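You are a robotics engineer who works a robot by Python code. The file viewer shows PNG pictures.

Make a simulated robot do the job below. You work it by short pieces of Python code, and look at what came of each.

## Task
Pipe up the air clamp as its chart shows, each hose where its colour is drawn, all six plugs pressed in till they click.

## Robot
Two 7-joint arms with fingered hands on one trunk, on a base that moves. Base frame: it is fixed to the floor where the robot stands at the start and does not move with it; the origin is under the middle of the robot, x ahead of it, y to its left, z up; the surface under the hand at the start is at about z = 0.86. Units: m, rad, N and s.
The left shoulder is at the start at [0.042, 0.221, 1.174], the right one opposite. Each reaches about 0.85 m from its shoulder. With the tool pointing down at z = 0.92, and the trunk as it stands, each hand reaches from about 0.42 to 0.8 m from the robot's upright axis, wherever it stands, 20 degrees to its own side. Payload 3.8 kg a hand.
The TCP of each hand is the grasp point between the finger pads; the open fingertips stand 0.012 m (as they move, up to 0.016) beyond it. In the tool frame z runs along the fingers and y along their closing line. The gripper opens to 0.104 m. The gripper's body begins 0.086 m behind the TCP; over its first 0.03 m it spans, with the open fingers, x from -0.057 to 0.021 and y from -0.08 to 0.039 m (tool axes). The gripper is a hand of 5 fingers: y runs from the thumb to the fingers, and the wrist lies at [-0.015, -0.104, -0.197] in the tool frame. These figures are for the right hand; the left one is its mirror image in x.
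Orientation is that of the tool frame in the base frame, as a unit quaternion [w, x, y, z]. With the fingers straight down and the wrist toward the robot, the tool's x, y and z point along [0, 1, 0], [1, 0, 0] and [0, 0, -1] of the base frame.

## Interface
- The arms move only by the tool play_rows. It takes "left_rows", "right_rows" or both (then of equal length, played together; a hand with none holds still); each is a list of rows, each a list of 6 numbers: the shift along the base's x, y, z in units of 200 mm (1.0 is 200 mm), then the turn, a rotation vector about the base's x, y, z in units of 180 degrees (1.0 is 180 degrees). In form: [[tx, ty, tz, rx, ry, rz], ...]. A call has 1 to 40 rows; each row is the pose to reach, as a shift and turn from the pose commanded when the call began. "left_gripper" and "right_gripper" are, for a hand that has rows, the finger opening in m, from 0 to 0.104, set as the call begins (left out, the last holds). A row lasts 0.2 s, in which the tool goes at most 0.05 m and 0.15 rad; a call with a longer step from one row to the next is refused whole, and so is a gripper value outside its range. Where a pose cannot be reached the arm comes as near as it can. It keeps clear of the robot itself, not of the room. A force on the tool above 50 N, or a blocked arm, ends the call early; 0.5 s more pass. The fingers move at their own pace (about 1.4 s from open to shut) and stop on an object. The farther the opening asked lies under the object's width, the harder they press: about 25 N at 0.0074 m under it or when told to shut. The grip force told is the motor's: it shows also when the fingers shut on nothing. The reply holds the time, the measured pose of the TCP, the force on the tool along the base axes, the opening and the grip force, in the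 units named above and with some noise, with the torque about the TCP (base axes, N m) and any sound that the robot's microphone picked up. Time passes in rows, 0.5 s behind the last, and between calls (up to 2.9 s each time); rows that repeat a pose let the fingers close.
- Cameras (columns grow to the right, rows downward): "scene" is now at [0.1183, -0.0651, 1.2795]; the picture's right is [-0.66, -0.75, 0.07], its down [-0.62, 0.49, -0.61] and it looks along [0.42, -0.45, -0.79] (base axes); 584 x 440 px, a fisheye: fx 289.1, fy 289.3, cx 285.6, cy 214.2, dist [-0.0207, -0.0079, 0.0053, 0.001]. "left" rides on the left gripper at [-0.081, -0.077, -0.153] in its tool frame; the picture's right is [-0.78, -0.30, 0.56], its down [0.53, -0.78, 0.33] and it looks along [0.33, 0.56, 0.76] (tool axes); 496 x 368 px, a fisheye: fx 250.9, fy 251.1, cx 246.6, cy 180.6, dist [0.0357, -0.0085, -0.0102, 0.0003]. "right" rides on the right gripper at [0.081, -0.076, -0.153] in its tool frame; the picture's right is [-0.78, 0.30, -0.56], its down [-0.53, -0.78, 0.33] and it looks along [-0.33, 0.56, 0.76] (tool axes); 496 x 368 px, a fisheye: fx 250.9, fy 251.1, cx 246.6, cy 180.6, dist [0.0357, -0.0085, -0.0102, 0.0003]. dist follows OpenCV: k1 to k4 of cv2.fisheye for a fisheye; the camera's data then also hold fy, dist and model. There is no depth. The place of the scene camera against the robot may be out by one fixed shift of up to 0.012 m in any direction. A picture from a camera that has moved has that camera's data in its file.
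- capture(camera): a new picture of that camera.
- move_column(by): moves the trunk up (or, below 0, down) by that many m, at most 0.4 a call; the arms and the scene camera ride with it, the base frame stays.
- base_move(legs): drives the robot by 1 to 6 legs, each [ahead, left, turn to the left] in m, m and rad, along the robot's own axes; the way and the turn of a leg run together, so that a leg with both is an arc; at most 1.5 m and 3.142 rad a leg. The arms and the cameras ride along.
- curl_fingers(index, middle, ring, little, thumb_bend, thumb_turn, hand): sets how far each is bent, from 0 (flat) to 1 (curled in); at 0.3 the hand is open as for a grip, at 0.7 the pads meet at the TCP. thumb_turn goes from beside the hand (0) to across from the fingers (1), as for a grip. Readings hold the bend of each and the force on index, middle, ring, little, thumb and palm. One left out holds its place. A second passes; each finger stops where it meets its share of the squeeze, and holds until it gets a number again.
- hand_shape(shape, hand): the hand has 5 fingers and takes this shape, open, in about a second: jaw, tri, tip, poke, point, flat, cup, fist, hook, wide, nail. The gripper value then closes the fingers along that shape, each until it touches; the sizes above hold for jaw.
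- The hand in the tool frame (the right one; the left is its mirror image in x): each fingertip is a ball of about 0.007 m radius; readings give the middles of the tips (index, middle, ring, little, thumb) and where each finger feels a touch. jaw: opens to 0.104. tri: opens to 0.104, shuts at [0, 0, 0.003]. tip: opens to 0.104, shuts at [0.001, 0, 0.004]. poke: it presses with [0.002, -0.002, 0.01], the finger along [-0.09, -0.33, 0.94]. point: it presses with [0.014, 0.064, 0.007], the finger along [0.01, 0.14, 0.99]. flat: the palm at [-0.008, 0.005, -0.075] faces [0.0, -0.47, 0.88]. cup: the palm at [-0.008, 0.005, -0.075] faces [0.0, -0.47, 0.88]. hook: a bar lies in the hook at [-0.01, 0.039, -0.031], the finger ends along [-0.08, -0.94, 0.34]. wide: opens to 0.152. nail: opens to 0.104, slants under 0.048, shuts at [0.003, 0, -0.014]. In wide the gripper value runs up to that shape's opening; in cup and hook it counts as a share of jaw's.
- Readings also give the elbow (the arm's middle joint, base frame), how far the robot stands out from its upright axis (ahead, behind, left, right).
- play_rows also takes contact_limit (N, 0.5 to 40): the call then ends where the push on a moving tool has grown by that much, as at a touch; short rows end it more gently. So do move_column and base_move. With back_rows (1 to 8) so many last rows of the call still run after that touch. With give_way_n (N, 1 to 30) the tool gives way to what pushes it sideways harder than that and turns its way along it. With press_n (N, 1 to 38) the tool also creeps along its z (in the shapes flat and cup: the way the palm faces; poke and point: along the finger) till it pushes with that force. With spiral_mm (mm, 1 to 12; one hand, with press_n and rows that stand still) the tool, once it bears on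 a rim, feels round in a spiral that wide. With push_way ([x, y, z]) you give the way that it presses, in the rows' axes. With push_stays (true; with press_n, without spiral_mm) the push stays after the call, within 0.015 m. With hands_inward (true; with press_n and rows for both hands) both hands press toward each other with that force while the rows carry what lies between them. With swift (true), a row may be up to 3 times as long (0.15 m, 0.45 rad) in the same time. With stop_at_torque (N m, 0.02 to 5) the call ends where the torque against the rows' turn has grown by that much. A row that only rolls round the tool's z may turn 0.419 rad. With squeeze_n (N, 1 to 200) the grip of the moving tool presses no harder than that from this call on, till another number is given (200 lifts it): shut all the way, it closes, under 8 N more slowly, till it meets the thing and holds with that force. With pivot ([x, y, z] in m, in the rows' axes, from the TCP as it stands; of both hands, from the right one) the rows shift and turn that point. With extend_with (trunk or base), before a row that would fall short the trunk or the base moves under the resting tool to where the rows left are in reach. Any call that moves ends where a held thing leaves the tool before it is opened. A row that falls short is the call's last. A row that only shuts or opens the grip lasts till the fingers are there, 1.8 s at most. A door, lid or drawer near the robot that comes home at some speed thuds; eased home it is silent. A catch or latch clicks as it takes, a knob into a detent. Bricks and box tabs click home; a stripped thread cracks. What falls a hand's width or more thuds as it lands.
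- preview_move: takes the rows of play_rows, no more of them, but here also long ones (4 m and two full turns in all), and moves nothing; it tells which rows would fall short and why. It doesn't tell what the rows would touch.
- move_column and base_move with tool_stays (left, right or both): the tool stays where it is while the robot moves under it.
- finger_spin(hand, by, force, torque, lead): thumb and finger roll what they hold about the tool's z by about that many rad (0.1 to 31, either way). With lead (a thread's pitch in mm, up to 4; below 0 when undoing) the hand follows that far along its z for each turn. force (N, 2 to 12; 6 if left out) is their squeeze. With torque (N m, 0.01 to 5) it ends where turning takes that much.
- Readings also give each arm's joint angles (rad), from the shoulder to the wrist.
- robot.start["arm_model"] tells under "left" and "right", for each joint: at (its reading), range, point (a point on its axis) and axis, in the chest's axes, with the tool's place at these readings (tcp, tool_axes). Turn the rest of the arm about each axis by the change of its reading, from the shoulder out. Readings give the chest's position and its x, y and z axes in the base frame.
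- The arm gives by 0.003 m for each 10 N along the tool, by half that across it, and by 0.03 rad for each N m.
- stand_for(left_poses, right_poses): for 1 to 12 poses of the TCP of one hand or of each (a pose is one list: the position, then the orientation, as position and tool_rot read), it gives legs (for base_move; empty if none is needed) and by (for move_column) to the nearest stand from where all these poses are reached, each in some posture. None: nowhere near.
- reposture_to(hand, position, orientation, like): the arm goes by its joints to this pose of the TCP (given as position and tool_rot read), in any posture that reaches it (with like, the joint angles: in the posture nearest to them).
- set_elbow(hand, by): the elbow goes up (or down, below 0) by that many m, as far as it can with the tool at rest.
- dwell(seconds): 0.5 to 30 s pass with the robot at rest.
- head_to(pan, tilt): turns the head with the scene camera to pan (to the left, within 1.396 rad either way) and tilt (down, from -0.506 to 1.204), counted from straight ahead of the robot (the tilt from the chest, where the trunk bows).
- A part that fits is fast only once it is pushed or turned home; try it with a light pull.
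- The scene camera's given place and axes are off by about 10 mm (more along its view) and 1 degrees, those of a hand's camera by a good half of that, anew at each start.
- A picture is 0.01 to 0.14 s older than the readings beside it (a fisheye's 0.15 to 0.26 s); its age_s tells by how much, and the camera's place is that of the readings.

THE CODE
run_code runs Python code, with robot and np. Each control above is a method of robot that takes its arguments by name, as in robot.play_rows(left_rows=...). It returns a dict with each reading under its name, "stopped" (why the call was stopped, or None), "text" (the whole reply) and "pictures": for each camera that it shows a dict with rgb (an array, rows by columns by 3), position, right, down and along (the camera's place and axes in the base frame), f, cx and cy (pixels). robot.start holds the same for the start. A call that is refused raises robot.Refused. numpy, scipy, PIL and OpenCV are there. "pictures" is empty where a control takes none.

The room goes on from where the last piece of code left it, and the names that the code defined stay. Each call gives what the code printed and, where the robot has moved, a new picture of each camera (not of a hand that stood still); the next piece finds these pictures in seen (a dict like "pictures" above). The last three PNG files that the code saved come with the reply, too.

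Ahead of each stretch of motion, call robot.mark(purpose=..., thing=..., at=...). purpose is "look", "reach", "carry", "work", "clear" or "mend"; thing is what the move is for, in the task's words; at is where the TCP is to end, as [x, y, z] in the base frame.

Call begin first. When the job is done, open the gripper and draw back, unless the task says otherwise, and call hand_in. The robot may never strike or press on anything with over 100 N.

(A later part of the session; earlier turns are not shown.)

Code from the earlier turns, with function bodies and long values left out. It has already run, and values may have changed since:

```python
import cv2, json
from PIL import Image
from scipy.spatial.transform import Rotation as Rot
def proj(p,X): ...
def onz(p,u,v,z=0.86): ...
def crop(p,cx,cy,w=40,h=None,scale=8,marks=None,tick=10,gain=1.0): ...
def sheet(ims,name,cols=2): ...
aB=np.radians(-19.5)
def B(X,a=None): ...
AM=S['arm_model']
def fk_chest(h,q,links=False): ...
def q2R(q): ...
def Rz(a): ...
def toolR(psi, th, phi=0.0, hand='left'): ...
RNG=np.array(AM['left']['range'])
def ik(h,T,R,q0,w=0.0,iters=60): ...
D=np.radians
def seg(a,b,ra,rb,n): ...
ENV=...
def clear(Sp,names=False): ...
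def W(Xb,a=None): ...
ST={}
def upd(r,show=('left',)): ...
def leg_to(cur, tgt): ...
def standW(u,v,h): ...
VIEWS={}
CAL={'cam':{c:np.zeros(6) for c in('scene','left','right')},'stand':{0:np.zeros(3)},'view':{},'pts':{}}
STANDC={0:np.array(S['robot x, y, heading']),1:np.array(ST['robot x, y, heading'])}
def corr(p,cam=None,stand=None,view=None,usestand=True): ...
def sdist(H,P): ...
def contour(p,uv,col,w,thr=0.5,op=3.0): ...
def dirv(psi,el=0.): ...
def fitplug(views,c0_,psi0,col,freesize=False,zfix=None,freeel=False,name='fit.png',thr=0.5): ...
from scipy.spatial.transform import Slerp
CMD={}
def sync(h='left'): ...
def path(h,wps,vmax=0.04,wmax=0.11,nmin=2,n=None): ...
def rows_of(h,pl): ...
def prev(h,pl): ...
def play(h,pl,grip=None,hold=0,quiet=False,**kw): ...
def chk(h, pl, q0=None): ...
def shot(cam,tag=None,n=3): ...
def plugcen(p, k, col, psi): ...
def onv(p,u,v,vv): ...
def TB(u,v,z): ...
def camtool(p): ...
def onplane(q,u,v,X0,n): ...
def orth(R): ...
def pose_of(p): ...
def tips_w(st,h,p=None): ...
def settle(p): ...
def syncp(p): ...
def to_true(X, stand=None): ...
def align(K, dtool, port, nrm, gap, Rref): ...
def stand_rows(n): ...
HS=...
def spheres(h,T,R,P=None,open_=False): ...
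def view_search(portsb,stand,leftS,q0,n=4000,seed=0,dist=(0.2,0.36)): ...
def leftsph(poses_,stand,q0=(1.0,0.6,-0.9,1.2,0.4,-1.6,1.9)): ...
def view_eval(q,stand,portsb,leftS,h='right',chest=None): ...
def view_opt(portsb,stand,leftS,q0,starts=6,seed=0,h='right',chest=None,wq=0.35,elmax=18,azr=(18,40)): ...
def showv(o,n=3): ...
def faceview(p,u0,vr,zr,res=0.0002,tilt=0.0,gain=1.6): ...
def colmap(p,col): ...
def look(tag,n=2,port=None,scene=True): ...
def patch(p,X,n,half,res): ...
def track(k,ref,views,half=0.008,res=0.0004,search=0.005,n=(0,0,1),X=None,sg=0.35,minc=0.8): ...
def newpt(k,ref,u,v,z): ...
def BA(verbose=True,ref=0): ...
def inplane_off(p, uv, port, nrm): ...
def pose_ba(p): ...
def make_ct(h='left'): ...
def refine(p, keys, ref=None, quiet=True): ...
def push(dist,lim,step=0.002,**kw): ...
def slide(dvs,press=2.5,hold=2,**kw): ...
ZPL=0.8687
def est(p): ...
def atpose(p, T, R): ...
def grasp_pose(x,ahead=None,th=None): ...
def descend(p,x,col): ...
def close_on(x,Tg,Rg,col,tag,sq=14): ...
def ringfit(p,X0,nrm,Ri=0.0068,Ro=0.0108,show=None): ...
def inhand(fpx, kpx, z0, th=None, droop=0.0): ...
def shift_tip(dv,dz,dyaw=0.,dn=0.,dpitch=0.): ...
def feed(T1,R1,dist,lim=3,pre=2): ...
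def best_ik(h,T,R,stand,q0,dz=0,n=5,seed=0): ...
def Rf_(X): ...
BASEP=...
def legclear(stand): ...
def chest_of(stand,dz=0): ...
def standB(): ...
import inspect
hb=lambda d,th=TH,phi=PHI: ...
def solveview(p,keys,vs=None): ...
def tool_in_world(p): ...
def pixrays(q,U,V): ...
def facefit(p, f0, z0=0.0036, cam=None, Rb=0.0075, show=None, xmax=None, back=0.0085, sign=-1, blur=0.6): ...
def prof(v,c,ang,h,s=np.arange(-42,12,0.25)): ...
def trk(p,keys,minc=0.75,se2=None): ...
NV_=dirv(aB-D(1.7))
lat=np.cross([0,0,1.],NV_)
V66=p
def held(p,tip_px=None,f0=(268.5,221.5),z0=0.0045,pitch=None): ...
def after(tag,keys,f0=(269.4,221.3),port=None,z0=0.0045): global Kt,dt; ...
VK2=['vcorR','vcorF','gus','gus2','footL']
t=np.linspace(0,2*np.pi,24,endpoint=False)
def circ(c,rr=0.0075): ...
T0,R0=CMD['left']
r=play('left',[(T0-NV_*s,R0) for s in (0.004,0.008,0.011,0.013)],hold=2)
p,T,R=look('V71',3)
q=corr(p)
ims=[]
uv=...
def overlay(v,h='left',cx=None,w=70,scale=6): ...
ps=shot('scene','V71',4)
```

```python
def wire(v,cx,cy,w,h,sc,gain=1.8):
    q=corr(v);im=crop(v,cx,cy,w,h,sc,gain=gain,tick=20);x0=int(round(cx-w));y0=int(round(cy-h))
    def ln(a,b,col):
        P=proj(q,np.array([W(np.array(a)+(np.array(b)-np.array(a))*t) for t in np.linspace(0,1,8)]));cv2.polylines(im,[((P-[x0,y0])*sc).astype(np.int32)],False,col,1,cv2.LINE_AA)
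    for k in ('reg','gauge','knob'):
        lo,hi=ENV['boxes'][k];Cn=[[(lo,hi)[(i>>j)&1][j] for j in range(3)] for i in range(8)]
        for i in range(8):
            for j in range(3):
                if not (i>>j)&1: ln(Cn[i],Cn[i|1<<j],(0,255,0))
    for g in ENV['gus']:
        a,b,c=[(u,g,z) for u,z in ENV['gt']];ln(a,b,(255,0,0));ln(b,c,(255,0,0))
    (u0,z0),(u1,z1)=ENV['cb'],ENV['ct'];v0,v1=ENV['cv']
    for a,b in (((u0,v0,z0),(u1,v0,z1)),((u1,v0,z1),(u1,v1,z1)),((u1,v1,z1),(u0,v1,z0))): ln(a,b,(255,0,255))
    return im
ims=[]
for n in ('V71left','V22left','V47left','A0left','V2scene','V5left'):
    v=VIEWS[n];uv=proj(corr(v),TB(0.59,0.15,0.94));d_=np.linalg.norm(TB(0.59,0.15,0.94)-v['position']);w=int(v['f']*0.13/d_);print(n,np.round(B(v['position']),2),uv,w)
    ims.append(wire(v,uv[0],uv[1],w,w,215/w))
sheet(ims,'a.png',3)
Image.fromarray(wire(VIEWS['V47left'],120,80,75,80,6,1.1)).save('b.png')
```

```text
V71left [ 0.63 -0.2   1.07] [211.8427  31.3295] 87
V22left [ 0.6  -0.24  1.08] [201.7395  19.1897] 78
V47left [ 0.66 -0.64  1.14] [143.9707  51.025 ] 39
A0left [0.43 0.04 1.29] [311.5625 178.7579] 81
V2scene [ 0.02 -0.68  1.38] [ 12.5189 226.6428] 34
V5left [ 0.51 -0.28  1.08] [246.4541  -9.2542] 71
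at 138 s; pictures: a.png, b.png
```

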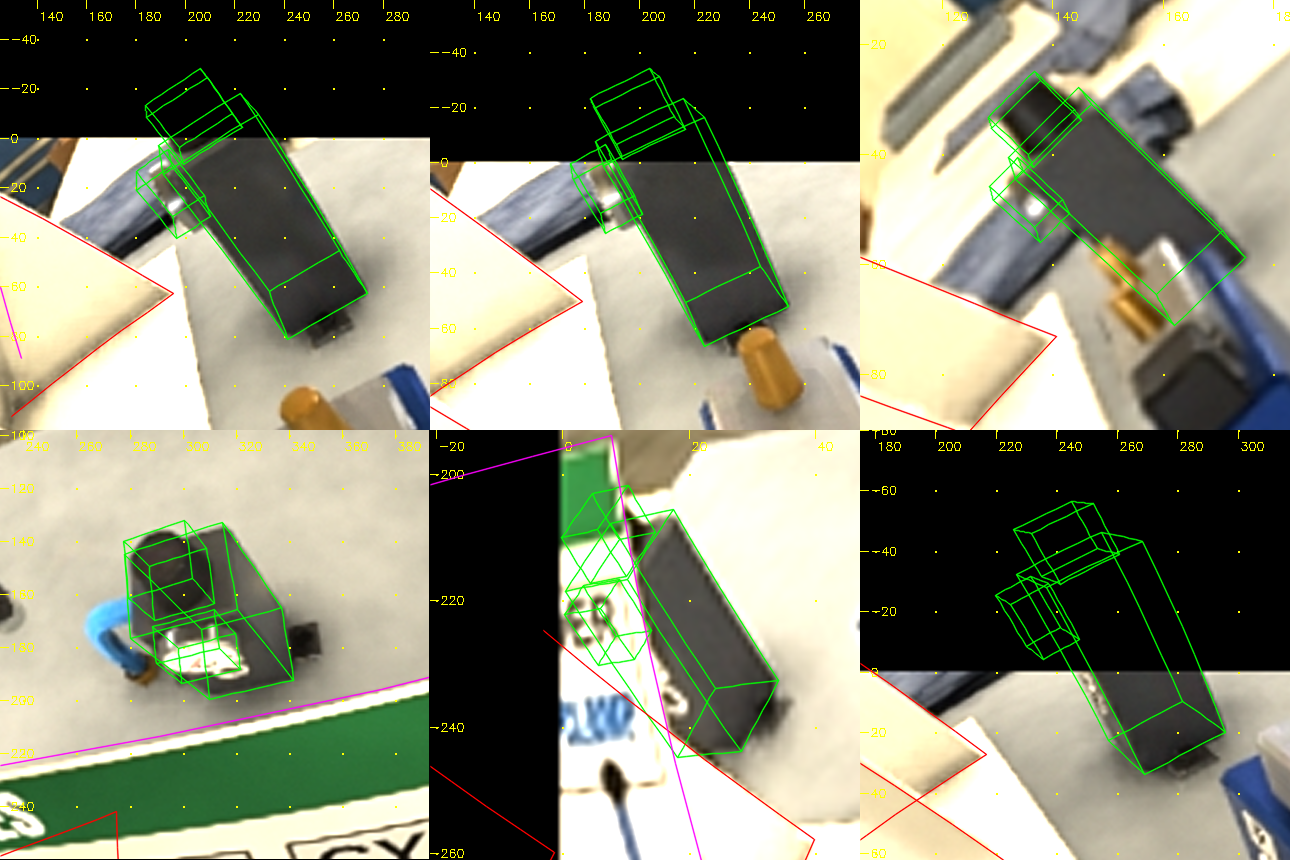

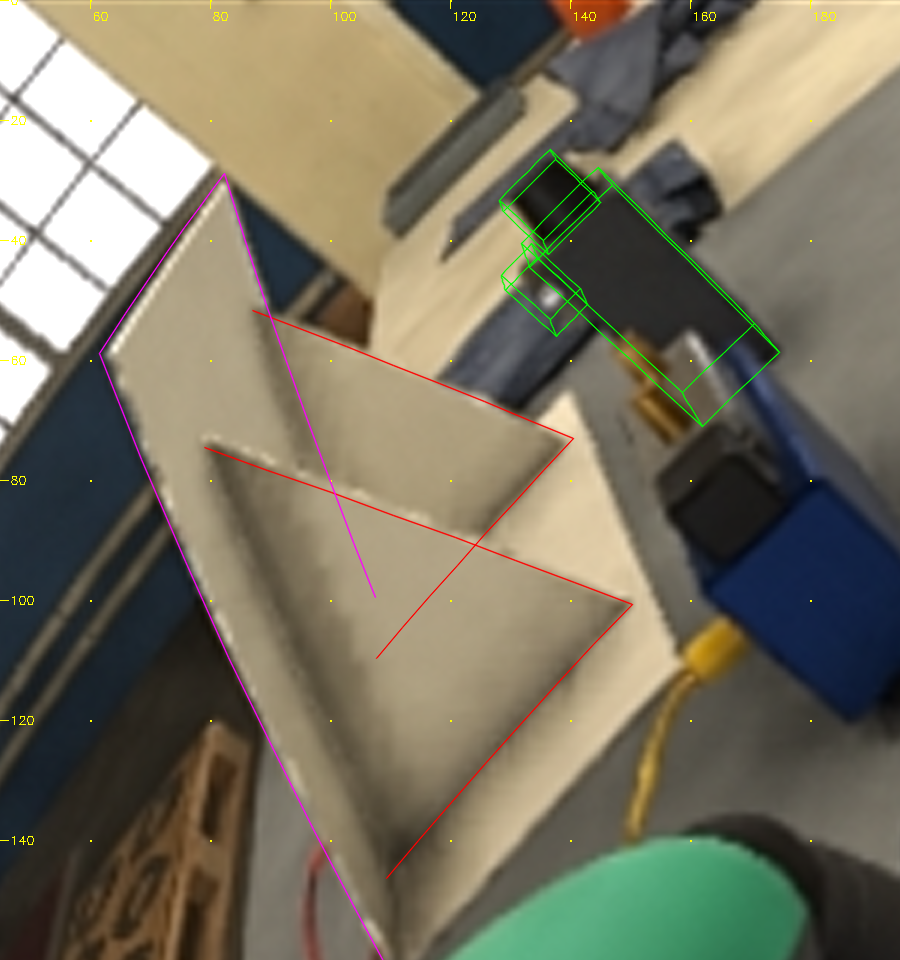

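```python
HS0=HS.copy()
HS=np.vstack([HS0,[[-0.042,0.012,-0.09,0.016],[-0.04,-0.015,-0.11,0.017],[-0.033,-0.04,-0.125,0.02],[0.008,0.015,-0.092,0.014],[0.008,-0.015,-0.112,0.014],[-0.009,0.013,0.004,0.007],[-0.01,0.022,-0.018,0.008],[-0.011,0.031,-0.04,0.009]]])
HS[21,3]=0.042
ENV['boxes'].pop('gauge',None);ENV['boxes']['supply']=([0.598,0.183,0.86],[0.625,0.235,0.955])
_clear0=clear
def clear(Sp,names=False):
    o=_clear0(Sp);X=Sp[:,:3];r=Sp[:,3]
    o['gauge']=np.hypot(np.maximum(np.hypot(X[:,1]-0.152,X[:,2]-0.965)-0.018,0),np.maximum(np.maximum(0.574-X[:,0],X[:,0]-0.59),0))-r
    return {k:(round(float(v.min()),3),int(v.argmin())) for k,v in o.items()} if names else o
OUTb=B(CAL['pts']['OUT'])
def outpose(h,phi,th,gap,ahead=0.0065,yaw=0.,port=OUTb,z0=0.0045):
    R=toolR(D(-2)+yaw,th,phi,h);sg=-1 if h=='left' else 1
    K=np.array([sg*(ahead+0.0125+0.0156),0,z0+(ahead+0.028)*np.tan(th)]);return port-dirv(D(-2))*gap-R@K,R
for h,phis in (('left',(20,10,0,-10,-40,-55,-65,-75,-85)),('right',(40,55,65,75,85,95))):
    for th in (0,5):
        for ph in phis:
            o={}
            for g in (0.006,-0.0175):
                T,R=outpose(h,D(ph),D(th),g)
                Sp=spheres(h,T,R);c=clear(Sp,True)
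                for k,v in c.items():
                    if k not in o or v[0]<o[k][0]: o[k]=v
            print(h,th,ph,{k:v for k,v in o.items() if v[0]<0.025},'wrist',np.round(Sp[21,:3],3))
```

```text
left 0 20 {'reg': (-0.006, 8), 'knob': (0.003, 8), 'supply': (0.015, 10), 'gauge': (-0.01, 9)} wrist [ 0.548 -0.013  1.058]
left 0 10 {'chart': (0.015, 21), 'reg': (-0.007, 8), 'knob': (0.002, 8), 'supply': (0.01, 10), 'gauge': (-0.01, 9)} wrist [0.549 0.017 1.084]
left 0 0 {'chart': (0.005, 21), 'reg': (-0.008, 8), 'knob': (0.004, 8), 'supply': (0.008, 10), 'gauge': (0.001, 9)} wrist [0.55  0.05  1.105]
left 0 -10 {'chart': (0.002, 21), 'reg': (-0.002, 8), 'knob': (0.006, 27), 'supply': (0.007, 9), 'gauge': (-0.003, 3)} wrist [0.551 0.087 1.12 ]
left 0 -40 {'chart': (0.006, 21), 'reg': (-0.002, 12), 'knob': (0.012, 2), 'supply': (0.003, 8), 'gauge': (-0.007, 3)} wrist [0.555 0.204 1.125]
left 0 -55 {'chart': (0.012, 21), 'gus0.26': (0.01, 23), 'reg': (-0.002, 12), 'knob': (0.019, 3), 'supply': (0.003, 8), 'gauge': (-0.004, 5)} wrist [0.557 0.259 1.105]
left 0 -65 {'chart': (0.023, 21), 'gus0.26': (0.002, 23), 'reg': (-0.002, 12), 'supply': (0.003, 8), 'gauge': (0.002, 5)} wrist [0.558 0.293 1.083]
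left 0 -75 {'gus0.26': (-0.003, 23), 'reg': (-0.002, 12), 'supply': (0.003, 8), 'table': (0.016, 10), 'gauge': (0.01, 5)} wrist [0.559 0.322 1.056]
left 0 -85 {'gus0.26': (-0.006, 23), 'reg': (-0.002, 12), 'supply': (0.003, 8), 'table': (0.008, 10), 'gauge': (0.016, 6)} wrist [0.56  0.346 1.025]
left 5 20 {'chart': (0.013, 21), 'gus0.01': (0.012, 20), 'reg': (0.0, 9), 'knob': (0.01, 8), 'supply': (0.018, 10), 'gauge': (-0.01, 9)} wrist [ 0.53  -0.011  1.056]
left 5 10 {'chart': (0.0, 21), 'gus0.01': (0.017, 21), 'reg': (-0.0, 8), 'knob': (0.009, 8), 'supply': (0.014, 10), 'gauge': (-0.009, 9)} wrist [0.531 0.018 1.082]
left 5 0 {'chart': (-0.009, 21), 'reg': (-0.001, 8), 'knob': (0.01, 8), 'supply': (0.012, 10), 'gauge': (0.001, 9)} wrist [0.532 0.051 1.103]
left 5 -10 {'chart': (-0.015, 21), 'reg': (0.0, 12), 'knob': (0.016, 26), 'supply': (0.012, 10), 'gauge': (0.001, 3)} wrist [0.534 0.087 1.118]
left 5 -40 {'chart': (-0.012, 21), 'gus0.26': (0.023, 23), 'reg': (0.0, 12), 'knob': (0.018, 2), 'supply': (0.01, 8), 'gauge': (-0.002, 3)} wrist [0.538 0.203 1.123]
left 5 -55 {'chart': (-0.003, 21), 'gus0.26': (0.008, 23), 'reg': (0.0, 12), 'knob': (0.023, 3), 'supply': (0.01, 8), 'gauge': (-0.001, 5)} wrist [0.54  0.258 1.103]
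left 5 -65 {'chart': (0.009, 21), 'gus0.26': (0.001, 24), 'reg': (-0.0, 12), 'supply': (0.01, 8), 'gauge': (0.004, 5)} wrist [0.541 0.291 1.082]
left 5 -75 {'chart': (0.023, 21), 'gus0.26': (-0.007, 24), 'reg': (0.0, 12), 'supply': (0.01, 8), 'table': (0.016, 30), 'gauge': (0.011, 5)} wrist [0.542 0.32  1.056]
left 5 -85 {'gus0.26': (-0.011, 24), 'reg': (0.0, 12), 'supply': (0.01, 8), 'table': (0.008, 30), 'gauge': (0.016, 6)} wrist [0.543 0.344 1.025]
right 0 40 {'chart': (0.002, 21), 'reg': (-0.0, 12), 'knob': (0.013, 1), 'gauge': (-0.006, 3)} wrist [0.552 0.104 1.125]
right 0 55 {'chart': (0.006, 21), 'reg': (-0.0, 12), 'knob': (0.02, 3), 'gauge': (-0.004, 3)} wrist [0.55  0.049 1.105]
right 0 65 {'chart': (0.015, 21), 'reg': (-0.0, 12), 'gauge': (0.001, 5)} wrist [0.549 0.015 1.083]
right 0 75 {'gus0.01': (0.019, 19), 'reg': (-0.0, 12), 'table': (0.016, 10), 'gauge': (0.008, 5)} wrist [ 0.548 -0.014  1.056]
right 0 85 {'gus0.01': (0.007, 25), 'reg': (-0.0, 12), 'valvetop': (0.022, 21), 'table': (0.008, 10), 'gauge': (0.015, 6)} wrist [ 0.547 -0.038  1.025]
right 0 95 {'gus0.01': (-0.003, 25), 'reg': (-0.0, 12), 'valve': (0.014, 20), 'valvetop': (-0.002, 21), 'table': (0.0, 10), 'gauge': (0.019, 6)} wrist [ 0.546 -0.056  0.99 ]
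right 5 40 {'chart': (-0.015, 21), 'reg': (0.001, 13), 'knob': (0.02, 2), 'gauge': (-0.002, 5)} wrist [0.534 0.106 1.123]
right 5 55 {'chart': (-0.009, 21), 'reg': (0.001, 13), 'knob': (0.024, 3), 'gauge': (-0.001, 5)} wrist [0.532 0.051 1.103]
right 5 65 {'chart': (0.0, 21), 'gus0.01': (0.017, 21), 'reg': (0.001, 13), 'gauge': (0.003, 5)} wrist [0.531 0.018 1.082]
right 5 75 {'chart': (0.013, 21), 'gus0.01': (0.008, 20), 'reg': (0.001, 13), 'table': (0.016, 30), 'gauge': (0.01, 5)} wrist [ 0.53  -0.011  1.056]
right 5 85 {'gus0.01': (-0.003, 19), 'reg': (0.001, 13), 'table': (0.008, 30), 'gauge': (0.015, 6)} wrist [ 0.529 -0.035  1.025]
right 5 95 {'gus0.01': (-0.012, 19), 'reg': (0.001, 13), 'valve': (0.015, 22), 'valvetop': (0.012, 22), 'table': (0.0, 10), 'gauge': (0.02, 6)} wrist [ 0.529 -0.053  0.99 ]
at 138 s; pictures: none, as the robot has not moved
```

```python
import time
AMR={h:np.array(AM[h]['range']) for h in AM};print(AMR['right'].T,AMR['left'].T,np.round(fk_chest('right',np.zeros(7),True)[2],3))
def ikh(h,T,R,q0,iters=40):
    global RNG
    sv=RNG;RNG=AMR[h]
    try: return ik(h,T,R,q0,iters=iters)
    finally: RNG=sv
def ikb(h,T,R,stand,q0,dz):
    c,C=chest_of(stand,dz);q,e=ikh(h,C.T@(np.array(T)-c),C.T@R,q0);P=fk_chest(h,q,True)[2]@C.T+c
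    return q,e,P
def armS(P): return np.vstack([seg(P[5],P[4],0.024,0.028,9),seg(P[4],P[3],0.04,0.06,3),seg(P[3],P[1],0.045,0.06,6)])
def armclear(P): return min(float(v.min()) for v in clear(armS(P)).values())
def margin(h,q): return float(np.minimum(q-AMR[h][:,0],AMR[h][:,1]-q).min())
Ts,Rs=outpose('right',D(75),D(2),-0.0175);Tp,Rp=outpose('right',D(75),D(2),0.012)
rng=np.random.default_rng(0);res=[];t0=time.time()
for hd in (0,20,40,60,80):
  for u in (-0.05,0.03):
    for v in (-0.1,-0.25,-0.4):
      for dz in (0.1,-0.05):
        st=(u,v,D(hd));best=None
        for i in range(8):
            q0=rng.uniform(AMR['right'][:,0],AMR['right'][:,1])*0.8
            q,e,P=ikb('right',Ts,Rs,st,q0,dz)
            if e>1e-3: continue
            q2,e2,P2=ikb('right',Tp,Rp,st,q,dz)
            if e2>1e-3: continue
            sc=min(min(margin('right',q),margin('right',q2))/10,armclear(P2))
            if best is None or sc>best[0]: best=(sc,q,P2[3],armclear(P2))
        if best and best[0]>0: res.append((st,dz,best));print(hd,u,v,dz,'%.3f clr %.3f'%(best[0],best[3]),np.round(best[1],2),np.round(best[2],2))
print(time.time()-t0)
```

```text
[[-1.1519 -0.4014 -2.5656  0.0349 -2.8623 -2.0071 -3.002 ]
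 [ 2.9671  2.5656  2.5656  2.5133  2.8623  2.0071  3.002 ]] [[-1.1519 -0.4014 -2.5656  0.0349 -2.8623 -2.0071 -3.002 ]
 [ 2.9671  2.5656  2.5656  2.5133  2.8623  2.0071  3.002 ]] [[ 0.04  -0.152  0.   ]
 [ 0.04  -0.221  0.   ]
 [ 0.04  -0.221 -0.087]
 [ 0.069 -0.221 -0.292]
 [ 0.04  -0.221 -0.397]
 [ 0.04  -0.221 -0.62 ]
 [ 0.04  -0.221 -0.675]]
20 0.03 -0.1 -0.05 0.015 clr 0.015 [ 0.9   0.34 -0.89  1.39  1.08 -1.13  2.68] [ 0.36 -0.3   1.02]
20 0.03 -0.25 -0.05 0.008 clr 0.008 [ 1.22 -0.19 -1.07  0.59  1.2  -0.92  2.55] [ 0.36 -0.3   1.08]
40 -0.05 -0.1 -0.05 0.012 clr 0.012 [ 1.03  0.9  -1.1   1.44 -1.67  0.86 -0.45] [ 0.38 -0.31  1.1 ]
40 -0.05 -0.25 -0.05 0.010 clr 0.010 [ 1.2   0.35 -1.07  0.83 -1.79  0.91 -0.54] [ 0.37 -0.31  1.08]
40 0.03 -0.1 0.1 0.004 clr 0.004 [ 0.64  0.65 -1.06  1.2  -1.84  0.64 -0.55] [ 0.4  -0.3   1.17]
40 0.03 -0.1 -0.05 0.027 clr 0.027 [ 0.94  0.99 -1.1   1.76 -1.89  0.83 -0.14] [ 0.46 -0.33  1.09]
40 0.03 -0.25 -0.05 0.028 clr 0.028 [ 1.16  0.5  -1.22  1.26 -1.93  0.87 -0.14] [ 0.46 -0.34  1.08]
60 -0.05 -0.1 -0.05 0.007 clr 0.007 [ 1.59  1.53 -1.93  1.75 -1.4   0.52 -0.39] [ 0.43 -0.3   1.19]
60 -0.05 -0.25 -0.05 0.018 clr 0.018 [ 0.6   0.64 -0.23  1.36  0.95 -1.17  2.71] [ 0.37 -0.3   1.  ]
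60 0.03 -0.1 0.1 0.003 clr 0.003 [-0.12  0.63 -0.05  1.55 -2.18  0.86 -0.57] [ 0.36 -0.3   1.12]
60 0.03 -0.1 -0.05 0.020 clr 0.021 [-0.12  0.62  0.29  2.04  0.94 -1.29  2.74] [ 0.37 -0.29  0.97]
60 0.03 -0.25 0.1 0.014 clr 0.014 [ 0.65  0.68 -1.    1.07 -1.95  0.57 -0.29] [ 0.45 -0.31  1.18]
60 0.03 -0.25 -0.05 0.034 clr 0.034 [ 0.85  1.03 -0.95  1.66 -2.02  0.83  0.08] [ 0.51 -0.34  1.09]
60 0.03 -0.4 -0.05 0.022 clr 0.022 [ 1.51  0.55 -1.79  0.96 -1.48  0.59 -0.06] [ 0.48 -0.32  1.17]
80 -0.05 -0.1 -0.05 0.006 clr 0.006 [ 2.36  2.43 -2.23  1.91 -1.78  1.02 -0.54] [ 0.34 -0.29  1.06]
80 -0.05 -0.25 0.1 0.003 clr 0.003 [ 0.17  1.05 -0.52  1.13 -1.62  0.5  -0.51] [ 0.42 -0.29  1.22]
80 -0.05 -0.25 -0.05 0.020 clr 0.020 [-0.69  1.39  0.48  1.65 -1.63  0.62 -0.18] [ 0.45 -0.32  1.15]
80 -0.05 -0.4 -0.05 0.020 clr 0.020 [ 1.15  1.13 -1.27  1.12 -1.56  0.67 -0.22] [ 0.45 -0.32  1.14]
80 0.03 -0.1 0.1 0.017 clr 0.017 [-0.8   1.65 -0.33  1.76 -1.01 -0.22 -0.6 ] [ 0.54 -0.16  1.35]
80 0.03 -0.1 -0.05 0.018 clr 0.018 [ 1.8   2.29 -2.13  2.2  -1.81  0.61 -0.18] [ 0.45 -0.32  1.16]
80 0.03 -0.25 0.1 0.021 clr 0.021 [-0.02  1.03 -0.41  1.44 -2.11  0.5  -0.  ] [ 0.49 -0.31  1.19]
80 0.03 -0.25 -0.05 0.034 clr 0.034 [-0.2   0.74  0.41  1.92 -2.23  1.16 -0.16] [ 0.44 -0.33  0.99]
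80 0.03 -0.4 0.1 0.005 clr 0.012 [ 0.64  0.61 -0.64  0.71  1.13 -0.6   2.75] [ 0.43 -0.31  1.17]
80 0.03 -0.4 -0.05 0.034 clr 0.034 [ 0.57  0.95 -0.43  1.42 -2.15  0.95  0.02] [ 0.5  -0.34  1.05]
12.244658708572388
at 138 s; pictures: none, as the robot has not moved
```

```python
def tr_path(h,poses,stand,q0,dz,nsub=4):
    q=np.array(q0);out=[];Tp,Rp=poses[0]
    for T,R in poses:
        sl=Slerp([0,1],Rot.from_matrix([Rp,R]))
        for s in (np.linspace(0,1,nsub+1)[1:] if out else [1.0]):
            q,e,P=ikb(h,Tp+(T-Tp)*s,sl(s).as_matrix(),stand,q,dz);out.append((q.copy(),e,P))
        Tp,Rp=T,R
    return out
rR=lambda ps,th,ph,h='right':toolR(D(ps),D(th),D(ph),h)
back=[outpose('right',D(75),D(2),-0.0175),outpose('right',D(75),D(2),0.010),(np.array([0.54,0.11,0.93]),rR(15,2,75)),(np.array([0.55,0.02,1.0]),rR(15,2,75)),(np.array([0.53,-0.13,1.04]),rR(0,2,60)),(np.array([0.42,-0.21,1.02]),rR(-45,2,25)),(np.array([0.30,-0.17,0.94]),rR(-88,2,2)),(np.array([0.283,-0.15,0.873]),rR(-94,2,-2))]
t0=time.time();good=[]
for hd in (35,50,65,80):
  for u in (-0.03,0.03):
    for v in (-0.2,-0.3,-0.4):
      for dz in (0.0,-0.11):
        st=(u,v,D(hd));best=None
        for q0 in ([0.85,1.03,-0.95,1.66,-2.0,0.83,0.08],[1.4,0.8,-1.6,1.3,-1.6,0.7,-0.1],[0.2,0.8,0,1.7,-2.1,1.0,-0.1]):
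            o=tr_path('right',back,st,q0,dz,3);e=max(a[1] for a in o)
            if e>2e-3: continue
            mg=min(margin('right',a[0]) for a in o);cl=min(armclear(a[2]) for a in o);w6=min(abs(a[0][5]) for a in o);sc=min(mg/10,cl,w6/10)
            if best is None or sc>best[0]: best=(sc,mg,cl,w6,o[0][0],o[-1][0],o[-1][2][3])
        if best and best[0]>0.008: good.append((st,dz,best));print(hd,u,v,dz,'mg %.2f clr %.3f w6 %.2f'%best[1:4],np.round(best[4],2),np.round(best[5],2),np.round(best[6],2))
print(time.time()-t0)
sb=standB();qL=np.array(ST['left_joint angles'])
Pb=B(CAL['pts']['P'])
lp=[(B(np.array(ST['left_position'])),Rz(-aB)@q2R(ST['left_tool_rot'])),(np.array([0.50,-0.16,0.98]),rR(-10,4,2,'left')),(np.array([0.35,-0.18,0.98]),rR(-60,4,2,'left')),(np.array([0.245,-0.15,0.903]),rR(-94,3.5,2,'left')),(np.array([0.245,-0.15,0.873]),rR(-94,3.5,2,'left')),(np.array([0.33,-0.17,0.97]),rR(-50,3.5,2,'left')),(np.array([0.46,-0.125,0.93]),rR(-2,5,2,'left')),outpose('left',D(2),D(5),0.008,port=Pb),outpose('left',D(2),D(5),-0.0175,port=Pb)]
for dz in (-0.11,0.0):
    o=tr_path('left',lp,sb,qL,dz)
    for i in range(0,len(o),4): print(dz,i//4,'e %.4f'%o[i][1],np.round(o[i][0],2),'elbow',np.round(o[i][2][3],2),'%.3f'%armclear(o[i][2]))
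```

```text
35 -0.03 -0.3 -0.11 mg 0.14 clr 0.014 w6 0.83 [ 1.53  0.14 -1.47  0.68 -1.46  0.86 -0.47] [ 1.61  0.73 -1.67  1.87 -1.01  1.33  1.71] [ 0.43 -0.46  1.11]
35 0.03 -0.2 0.0 mg 0.18 clr 0.017 w6 0.58 [ 1.29  0.48 -1.65  1.18 -1.62  0.6  -0.24] [ 1.24  0.93 -1.76  2.05 -1.29  1.15  1.64] [ 0.45 -0.44  1.18]
35 0.03 -0.2 -0.11 mg 0.11 clr 0.032 w6 0.78 [ 1.55  0.64 -1.59  1.51 -1.69  0.78 -0.01] [ 1.59  1.05 -1.71  2.32 -1.11  1.25  1.81] [ 0.47 -0.45  1.12]
35 0.03 -0.3 -0.11 mg 0.21 clr 0.028 w6 0.79 [ 1.55  0.27 -1.57  1.05 -1.61  0.8  -0.13] [ 1.65  0.69 -1.74  2.01 -1.03  1.19  1.85] [ 0.49 -0.45  1.12]
50 -0.03 -0.2 0.0 mg 0.16 clr 0.017 w6 0.78 [ 0.89  0.78 -1.01  1.26 -1.82  0.79 -0.37] [ 0.3   1.2  -0.73  2.1  -1.42  1.37  1.57] [ 0.39 -0.46  1.14]
50 -0.03 -0.2 -0.11 mg 0.10 clr 0.031 w6 0.99 [ 1.04  0.95 -0.91  1.58 -1.84  1.   -0.17] [-0.33  1.93  0.1   2.36 -0.82  1.05  1.46] [ 0.43 -0.42  1.22]
50 -0.03 -0.3 0.0 mg 0.14 clr 0.010 w6 0.80 [ 1.08  0.38 -1.01  0.72 -1.83  0.81 -0.54] [ 0.7   0.91 -1.02  1.84 -1.44  1.43  1.67] [ 0.4  -0.46  1.11]
50 -0.03 -0.4 -0.11 mg 0.13 clr 0.013 w6 0.82 [ 1.55  0.1  -1.42  0.29 -1.41  0.87 -0.59] [ 1.57  0.8  -1.62  1.77 -1.02  1.28  1.79] [ 0.46 -0.46  1.11]
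50 0.03 -0.3 0.0 mg 0.22 clr 0.021 w6 0.56 [ 1.29  0.54 -1.64  1.07 -1.64  0.57 -0.11] [ 1.22  0.94 -1.71  1.97 -1.26  1.05  1.77] [ 0.5  -0.43  1.18]
50 0.03 -0.3 -0.11 mg 0.13 clr 0.035 w6 0.77 [ 1.57  0.73 -1.61  1.43 -1.74  0.77  0.11] [ 1.56  1.07 -1.67  2.24 -1.12  1.15  1.95] [ 0.52 -0.44  1.12]
50 0.03 -0.4 -0.11 mg 0.19 clr 0.029 w6 0.78 [ 1.55  0.32 -1.54  0.86 -1.61  0.8  -0.12] [ 1.59  0.74 -1.66  1.89 -1.06  1.17  1.94] [ 0.51 -0.44  1.11]
65 -0.03 -0.3 0.0 mg 0.18 clr 0.021 w6 0.73 [ 0.86  0.88 -0.97  1.18 -1.83  0.74 -0.26] [ 0.02  1.1  -0.36  2.05 -1.49  1.39  1.71] [ 0.42 -0.46  1.11]
65 -0.03 -0.3 -0.11 mg 0.15 clr 0.034 w6 0.82 [ 1.    1.08 -0.86  1.51 -1.85  0.94 -0.08] [-0.21  2.16 -0.11  2.31 -0.5   0.82  1.32] [ 0.45 -0.38  1.28]
65 -0.03 -0.4 0.0 mg 0.17 clr 0.008 w6 0.75 [ 1.15  0.39 -0.93  0.41 -1.78  0.76 -0.62] [ 0.63  0.95 -0.88  1.75 -1.43  1.37  1.74] [ 0.43 -0.46  1.11]
65 0.03 -0.4 0.0 mg 0.29 clr 0.021 w6 0.55 [ 1.28  0.6  -1.6   0.88 -1.58  0.56 -0.12] [ 1.19  1.   -1.63  1.86 -1.21  1.    1.83] [ 0.52 -0.42  1.18]
65 0.03 -0.4 -0.11 mg 0.13 clr 0.036 w6 0.76 [ 1.56  0.83 -1.59  1.29 -1.73  0.76  0.14] [ 1.51  1.15 -1.59  2.13 -1.12  1.11  2.02] [ 0.54 -0.43  1.11]
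80 -0.03 -0.4 0.0 mg 0.15 clr 0.021 w6 0.57 [ 0.84  0.97 -0.9   1.02 -1.77  0.69 -0.25] [-0.87  2.05  0.14  1.96 -0.46  0.66  1.23] [ 0.47 -0.34  1.32]
80 -0.03 -0.4 -0.11 mg 0.14 clr 0.030 w6 0.72 [ 1.5   1.28 -1.55  1.37 -1.58  0.72 -0.03] [ 1.16  1.68 -1.29  2.21 -0.99  1.12  1.78] [ 0.48 -0.44  1.15]
80 0.03 -0.4 0.0 mg 0.10 clr 0.026 w6 0.47 [ 1.28  1.08 -1.68  1.26 -1.74  0.47  0.19] [ 1.06  1.37 -1.58  2.07 -1.21  0.86  1.84] [ 0.54 -0.39  1.21]
80 0.03 -0.4 -0.11 mg 0.09 clr 0.036 w6 0.72 [ 1.54  1.3  -1.6   1.57 -1.78  0.72  0.25] [ 1.21  1.59 -1.34  2.33 -1.11  1.04  1.99] [ 0.55 -0.42  1.14]
31.773564338684082
-0.11 0 e 0.0002 [ 0.99  1.68 -1.05  1.5   0.99 -1.57  2.04] elbow [ 0.21 -0.16  1.16] 0.112
-0.11 1 e 0.0000 [ 1.06  1.96 -1.01  1.89  1.1  -1.6   1.91] elbow [ 0.15 -0.15  1.21] 0.169
-0.11 2 e 0.0277 [ 2.1   2.57 -1.52  2.4   1.13 -1.48  0.76] elbow [-0.03 -0.16  1.06] 0.215
-0.11 3 e 0.1149 [ 2.75  2.57 -1.47  1.9   1.22 -2.01 -0.41] elbow [ 0.05 -0.21  0.95] 0.088
-0.11 4 e 0.1304 [ 2.8   2.57 -1.5   1.8   1.15 -2.01 -0.51] elbow [ 0.06 -0.21  0.94] 0.075
-0.11 5 e 0.0384 [ 1.89  2.57 -1.49  2.44  1.1  -1.44  1.02] elbow [-0.05 -0.16  1.1 ] 0.238
-0.11 6 e 0.0001 [ 1.85  2.01 -1.72  1.94  0.84 -1.73  1.91] elbow [ 0.11 -0.13  1.12] 0.144
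-0.11 7 e 0.0000 [ 1.84  1.79 -1.79  1.49  0.86 -1.52  1.79] elbow [ 0.17 -0.15  1.13] 0.072
-0.11 8 e 0.0001 [ 1.84  1.7  -1.8   1.38  0.89 -1.49  1.78] elbow [ 0.2  -0.16  1.13] 0.071
0.0 0 e 0.0000 [ 0.88  1.45 -1.22  1.27  0.92 -1.39  2.14] elbow [ 0.23 -0.18  1.22] 0.115
0.0 1 e 0.0000 [ 0.9   1.77 -1.19  1.78  0.96 -1.44  2.08] elbow [ 0.17 -0.14  1.28] 0.171
0.0 2 e 0.0001 [ 0.85  2.46 -1.59  2.37  0.57 -0.53  1.77] elbow [ 0.01 -0.16  1.4 ] 0.249
0.0 3 e 0.0002 [ 1.08  2.57 -2.12  2.15  0.27  0.14  1.2 ] elbow [-0.05 -0.16  1.36] 0.214
0.0 4 e 0.0002 [ 1.19  2.52 -2.21  2.09  0.25  0.11  1.16] elbow [-0.06 -0.15  1.33] 0.184
0.0 5 e 0.0001 [ 1.16  2.49 -1.76  2.42  0.61 -0.79  1.67] elbow [-0.04 -0.14  1.35] 0.259
0.0 6 e 0.0001 [ 1.35  1.81 -1.75  1.78  0.88 -1.41  2.21] elbow [ 0.14 -0.13  1.26] 0.145
0.0 7 e 0.0000 [ 1.34  1.57 -1.78  1.28  0.98 -1.22  2.01] elbow [ 0.2  -0.16  1.24] 0.076
0.0 8 e 0.0002 [ 1.34  1.48 -1.78  1.14  1.01 -1.2   1.96] elbow [ 0.22 -0.18  1.23] 0.076
at 138 s; pictures: none, as the robot has not moved
```

```python
print(sb,legclear(sb),BASEP)
lp2=lp[3:]
def evalL(st,dz,seeds=([1.0,1.9,-1.2,2.1,0.6,-0.6,1.0],[0.5,1.5,-0.8,2.1,0.5,-0.5,0.8],[1.0,2.3,-1.7,2.1,0.3,-0.2,1.2])):
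    best=None
    for q0 in ([1.0,1.7,-1.05,1.5,1.0,-1.55,2.05],[0.6,1.3,-0.9,1.3,1.0,-1.3,2.3],[1.4,1.3,-1.7,1.3,1.0,-1.3,2.3]):
        o=tr_path('left',lp2[::-1],st,q0,dz,3);e=max(a[1] for a in o)
        if e>2e-3: continue
        mg=min(margin('left',a[0]) for a in o);cl=min(armclear(a[2]) for a in o);sc=min(mg/10,cl)
        if best is None or sc>best[0]: best=(sc,mg,cl,o[0][0],o[-4][0],o[-4][2][3])
    return best
for u,v,hd in [(-0.07,-0.6,-27),(-0.07,-0.6,-10),(-0.07,-0.6,0),(-0.07,-0.6,10),(-0.04,-0.58,0),(-0.02,-0.58,15),(-0.02,-0.5,20),(0.0,-0.45,30),(0.0,-0.36,40)]:
    for dz in (-0.11,0.0,0.1):
        b=evalL((u,v,D(hd)),dz)
        print(u,v,hd,dz,'leg %.3f'%legclear((u,v,D(hd))),'-' if b is None else ('mg %.2f clr %.3f'%b[1:3],np.round(b[3],2).tolist(),np.round(b[4],2).tolist(),np.round(b[5],2).tolist()))
```

```text
(np.float64(-0.07030239548868353), np.float64(-0.5992388698912585), np.float64(-0.4696607958611058)) 0.04499068101976155 [[ 0.245  0.   ]
 [ 0.235  0.15 ]
 [ 0.2    0.23 ]
 [ 0.18   0.295]
 [ 0.05   0.295]
 [-0.3    0.12 ]
 [-0.33   0.   ]
 [-0.3   -0.12 ]
 [ 0.05  -0.295]
 [ 0.18  -0.295]
 [ 0.2   -0.23 ]
 [ 0.235 -0.15 ]]
-0.07 -0.6 -27 -0.11 leg 0.044 -
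-0.07 -0.6 -27 0.0 leg 0.044 ('mg 0.00 clr 0.075', [0.86, 1.48, -1.24, 1.14, 0.96, -1.23, 1.94], [1.26, 2.57, -2.22, 2.09, -0.33, 0.12, 1.7], [-0.07, -0.15, 1.32])
-0.07 -0.6 -27 0.1 leg 0.044 ('mg 0.03 clr 0.080', [1.04, 1.13, -1.89, 0.67, 1.24, -0.95, 1.97], [1.59, 2.44, -2.54, 1.84, -0.93, 0.05, 2.14], [-0.07, -0.13, 1.32])
-0.07 -0.6 -10 -0.11 leg 0.040 ('mg 0.00 clr 0.072', [1.18, 1.11, -0.89, 1.14, 0.59, -1.62, 1.63], [0.38, 2.52, -1.4, 2.3, 1.16, 0.36, 0.7], [0.0, -0.19, 1.36])
-0.07 -0.6 -10 0.0 leg 0.040 ('mg 0.20 clr 0.077', [1.38, 0.93, -1.73, 0.78, 0.99, -1.22, 1.83], [1.03, 2.12, -1.89, 2.1, 0.66, -0.03, 0.86], [-0.08, -0.11, 1.32])
-0.07 -0.6 -10 0.1 leg 0.040 -
-0.07 -0.6 0 -0.11 leg 0.028 ('mg 0.13 clr 0.074', [1.66, 0.82, -1.62, 0.89, 0.91, -1.45, 1.71], [1.62, 2.25, -1.78, 2.27, 1.55, -0.65, -0.08], [-0.18, -0.13, 1.15])
-0.07 -0.6 0 0.0 leg 0.028 -
-0.07 -0.6 0 0.1 leg 0.028 -
-0.07 -0.6 10 -0.11 leg 0.009 ('mg 0.23 clr 0.079', [1.65, 0.35, -1.6, 0.39, 0.92, -1.33, 1.53], [1.61, 1.93, -1.74, 2.21, 1.47, -0.66, 0.05], [-0.18, -0.11, 1.14])
-0.07 -0.6 10 0.0 leg 0.009 -
-0.07 -0.6 10 0.1 leg 0.009 -
-0.04 -0.58 0 -0.11 leg -0.001 ('mg 0.00 clr 0.066', [1.66, 0.96, -1.62, 1.17, 0.89, -1.54, 1.82], [1.57, 2.36, -1.78, 2.39, 1.53, -0.61, -0.09], [-0.18, -0.13, 1.16])
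-0.04 -0.58 0 0.0 leg -0.001 ('mg 0.17 clr 0.075', [1.4, 0.73, -1.73, 0.79, 0.95, -1.27, 1.86], [1.07, 1.97, -1.83, 2.16, 0.76, -0.17, 0.71], [-0.1, -0.08, 1.29])
-0.04 -0.58 0 0.1 leg -0.001 -
-0.02 -0.58 15 -0.11 leg -0.043 ('mg 0.10 clr 0.072', [1.66, 0.52, -1.62, 0.89, 0.89, -1.49, 1.74], [1.59, 1.95, -1.74, 2.33, 1.42, -0.65, 0.07], [-0.18, -0.1, 1.15])
-0.02 -0.58 15 0.0 leg -0.043 -
-0.02 -0.58 15 0.1 leg -0.043 -
-0.02 -0.5 20 -0.11 leg -0.019 ('mg 0.00 clr 0.063', [1.45, 0.25, -1.15, 0.88, 0.46, -1.69, 1.69], [1.09, 1.73, -1.28, 2.49, 1.05, -0.67, 0.59], [-0.16, -0.0, 1.16])
-0.02 -0.5 20 0.0 leg -0.019 -
-0.02 -0.5 20 0.1 leg -0.019 -
0.0 -0.45 30 -0.11 leg 0.035 -
0.0 -0.45 30 0.0 leg 0.035 -
0.0 -0.45 30 0.1 leg 0.035 -
0.0 -0.36 40 -0.11 leg 0.149 -
0.0 -0.36 40 0.0 leg 0.149 -
0.0 -0.36 40 0.1 leg 0.149 -
at 138 s; pictures: none, as the robot has not moved
```

```python
t0=time.time();out=[]
for u in (-0.11,-0.08,-0.05,-0.02,0.0):
  for v in (-0.58,-0.53,-0.48,-0.43,-0.38):
    for hd in (-15,-5,5,15,25):
      st=(u,v,D(hd))
      if legclear(st)<0.052: continue
      for dz in (-0.11,-0.04):
        b=evalL(st,dz)
        if b and b[1]>0.1: out.append((b[1],st,dz));print(u,v,hd,dz,'leg %.3f'%legclear(st),'mg %.2f clr %.3f'%b[1:3],np.round(b[3],2).tolist(),np.round(b[4],2).tolist(),np.round(b[5],2).tolist())
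print(time.time()-t0)
```

```text
-0.11 -0.58 -15 -0.04 leg 0.088 mg 0.17 clr 0.076 [1.11, 0.96, -0.93, 0.8, 0.54, -1.43, 1.66] [0.89, 2.24, -1.72, 2.19, 0.12, -0.03, 1.54] [-0.07, -0.11, 1.32]
-0.11 -0.58 -5 -0.11 leg 0.078 mg 0.15 clr 0.075 [1.65, 0.79, -1.62, 0.74, 0.92, -1.43, 1.68] [1.61, 2.25, -1.78, 2.28, 1.46, -0.64, 0.06] [-0.18, -0.11, 1.15]
-0.11 -0.53 -5 -0.04 leg 0.085 mg 0.15 clr 0.074 [1.3, 0.58, -1.07, 0.57, 0.47, -1.43, 1.67] [0.67, 2.0, -1.35, 2.28, 0.42, -0.26, 1.31] [-0.08, -0.03, 1.3]
-0.11 -0.53 5 -0.11 leg 0.073 mg 0.14 clr 0.074 [1.65, 0.29, -1.61, 0.32, 0.92, -1.39, 1.6] [1.59, 1.89, -1.74, 2.34, 1.17, -0.69, 0.45] [-0.17, -0.03, 1.14]
120.09671187400818
at 138 s; pictures: none, as the robot has not moved
```

```python
S3=(-0.11,-0.578,D(-6))
def arc(cur,leg,n=10):
    o=[]
    for s in np.linspace(0,1,n+1):
        t=leg[2]*s;V=np.array([[np.sin(t),-(1-np.cos(t))],[1-np.cos(t),np.sin(t)]])/leg[2];d_=Rz(cur[2])[:2,:2]@(V@np.array(leg[:2]));o.append((cur[0]+d_[0],cur[1]+d_[1],cur[2]+t))
    return o
lg=leg_to(sb,S3);print(lg,[round(legclear(s),3) for s in arc(sb,lg)])
print(evalL(S3,-0.11))
# red plugs from the latest view that shows them
v=V66;xr1=fitplug([v],onz(corr(v),147.7,314.5,ZPL),aB+D(-94),'r',zfix=ZPL,name='a.png')
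print(B(CAL['pts']['r1']) if 'r1' in CAL['pts'] else [k for k in CAL['pts']])
def rel(T,R,a,b):
    # bench pose at stand b -> the bench pose it has when the robot stands at a
    Q=Rz(a[2]-b[2]);return Q@(np.array(T)-[b[0],b[1],0])+[a[0],a[1],0],Q@R
Tq,Rq=rel([0.246,-0.150,0.925],rR(-94,3.5,2,'left'),sb,S3);print(Tq)
T0,R0=CMD['left'];Rw_=Rz(aB)@Rq
Rm=Slerp([0,1],Rot.from_matrix([R0,Rw_]))
pl=path('left',[(T0+[0,0,0.035]-NV_*0.003,R0),(TB(0.52,-0.17,0.985),Rm(0.12).as_matrix()),(TB(0.46,-0.27,0.975),Rm(0.6).as_matrix()),(W(Tq),Rw_)],vmax=0.036,wmax=0.14)
print(len(pl));chk('left',pl);rp=prev('left',pl)
```

```text
[-0.04433343376565523, 0.009175139586790716, 0.36494104074144607] [0.045, 0.049, 0.054, 0.058, 0.063, 0.067, 0.07, 0.073, 0.076, 0.078, 0.079]
(0.013985650057891208, 0.13985650057891208, 0.07441896667778652, array([ 1.6537,  0.8356, -1.6185,  0.7827,  0.9188, -1.4424,  1.6927]), array([ 1.6102,  2.2816, -1.7791,  2.2857,  1.4604, -0.6324,  0.0525]), array([-0.1817, -0.1066,  1.1523]))
plug [ 0.2189 -0.2394  0.8687] bench [ 0.2862 -0.1526  0.8687] psi_b -92.4 el 0.0 L 0.0250 r 0.0076 cost 3.0
[ 0.2836 -0.1554  0.8682]
[ 0.415  -0.3265  0.925 ]
18
ik err 0.0001 q end [ 1.29  2.35 -1.45  2.32  1.75 -0.56 -0.03] {'chart': (0.053, 14, 2), 'valve': (0.003, 13, 0), 'valvetop': (0.012, 12, 0), 'table': (0.05, 28, 0)}
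preview: every row is in reach
left fingertips at the last pose, as now bent (base frame): [[0.277, -0.456, 0.925], [0.289, -0.443, 0.925], [0.291, -0.417, 0.992], [0.299, -0.407, 0.997], [0.267, -0.435, 0.926]]
at 138 s; pictures: scene, a.png
```

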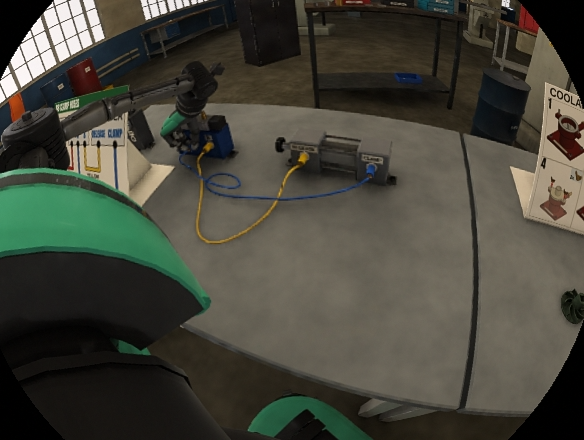

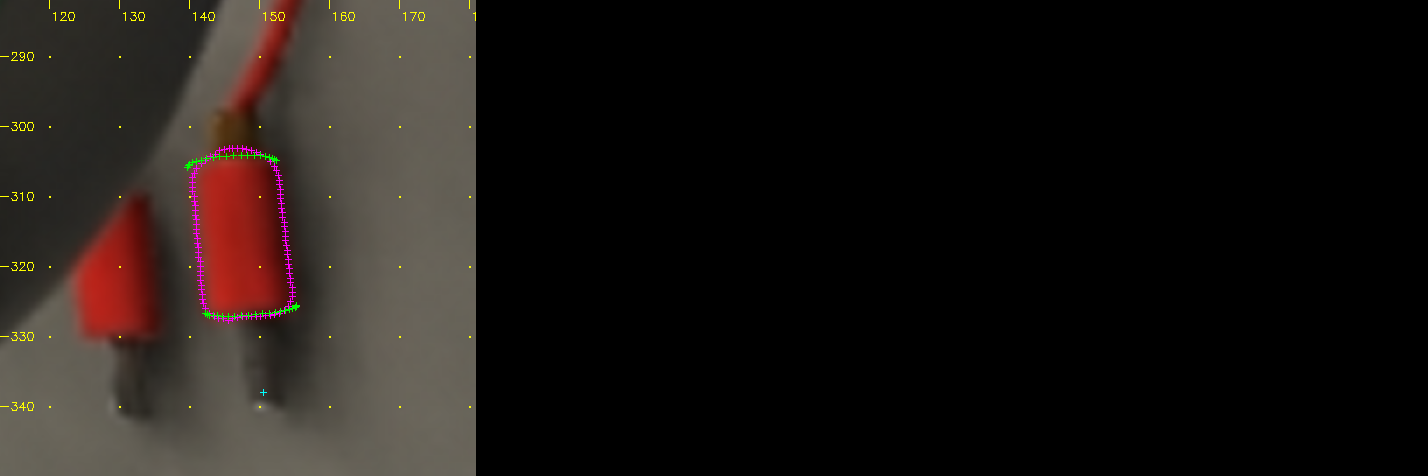

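```python
robot.mark(purpose='clear',thing='blue hose plug in A',at=[float(v) for v in W(Tq)])
r=play('left',[(T0+NV_*0.001,R0),(T0+NV_*0.001,R0)]+pl,grip=0.023)
if r['stopped'] is None:
    robot.mark(purpose='reach',thing='red hose plug',at=[float(v) for v in TB(0.246,-0.15,0.925)])
    r=robot.base_move(legs=[lg]);upd(r,('left',));print(r['robot x, y, heading'],np.round(standB(),4),r['stands out'])
    STAND=3;STANDC[3]=np.array(r['robot x, y, heading']);CAL['stand'][3]=CAL['stand'][2].copy();sync('left');sync('right')
    p,T,R=look('V72',3);print(B(T),B(np.array(r['right_position'])))
    Image.fromarray(crop(p,270,210,110,80,5,gain=1.4,tick=20)).save('a.png')
```

```text
t=144.9 stopped=None
left pos [ 0.2753 -0.4421  0.929 ] bench [ 0.4071 -0.3248  0.929 ] F [0.7, 0.1, -0.2] Fb [ 0.6  0.3 -0.2] T [-0.01, 0.01, 0.0] open 0.0239 grip 0.0 ff [0.0, 0.0, 0.0, 0.0, 0.0, 0.0]
   q [1.332, 2.386, -1.466, 2.339, 1.766, -0.576, -0.066] elbow_b [ 0.017 -0.152  1.215]
{"left joints allow a turn about the tool's z of": [2.618, -0.175], 'stops so far': 1}
   n=20 err_b [-0.0079  0.0016  0.004 ] rot [ 0.002 -0.008 -0.006]
t=146.5 stopped=None
left pos [ 0.1748 -0.2226  0.928 ] bench [ 0.2391 -0.1515  0.928 ] F [0.8, -0.3, -0.1] Fb [ 0.9 -0.  -0.1] T [0.03, 0.01, -0.03] open 0.0239 grip 0.1 ff [0.1, 0.1, 0.0, 0.1, 0.0, 0.1]
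   q [1.333, 2.388, -1.464, 2.34, 1.768, -0.578, -0.065] elbow_b [-0.188 -0.128  1.219]
{'stops so far': 1}
[-0.2971, -0.5129, -0.441] [-0.1088 -0.5827 -0.1007] [0.377, 0.388, 0.531, 0.576]
[ 0.2411 -0.1522  0.9273] [ 0.148  -1.025   1.2059]
at 147 s; pictures: scene, right, left, a.png
```

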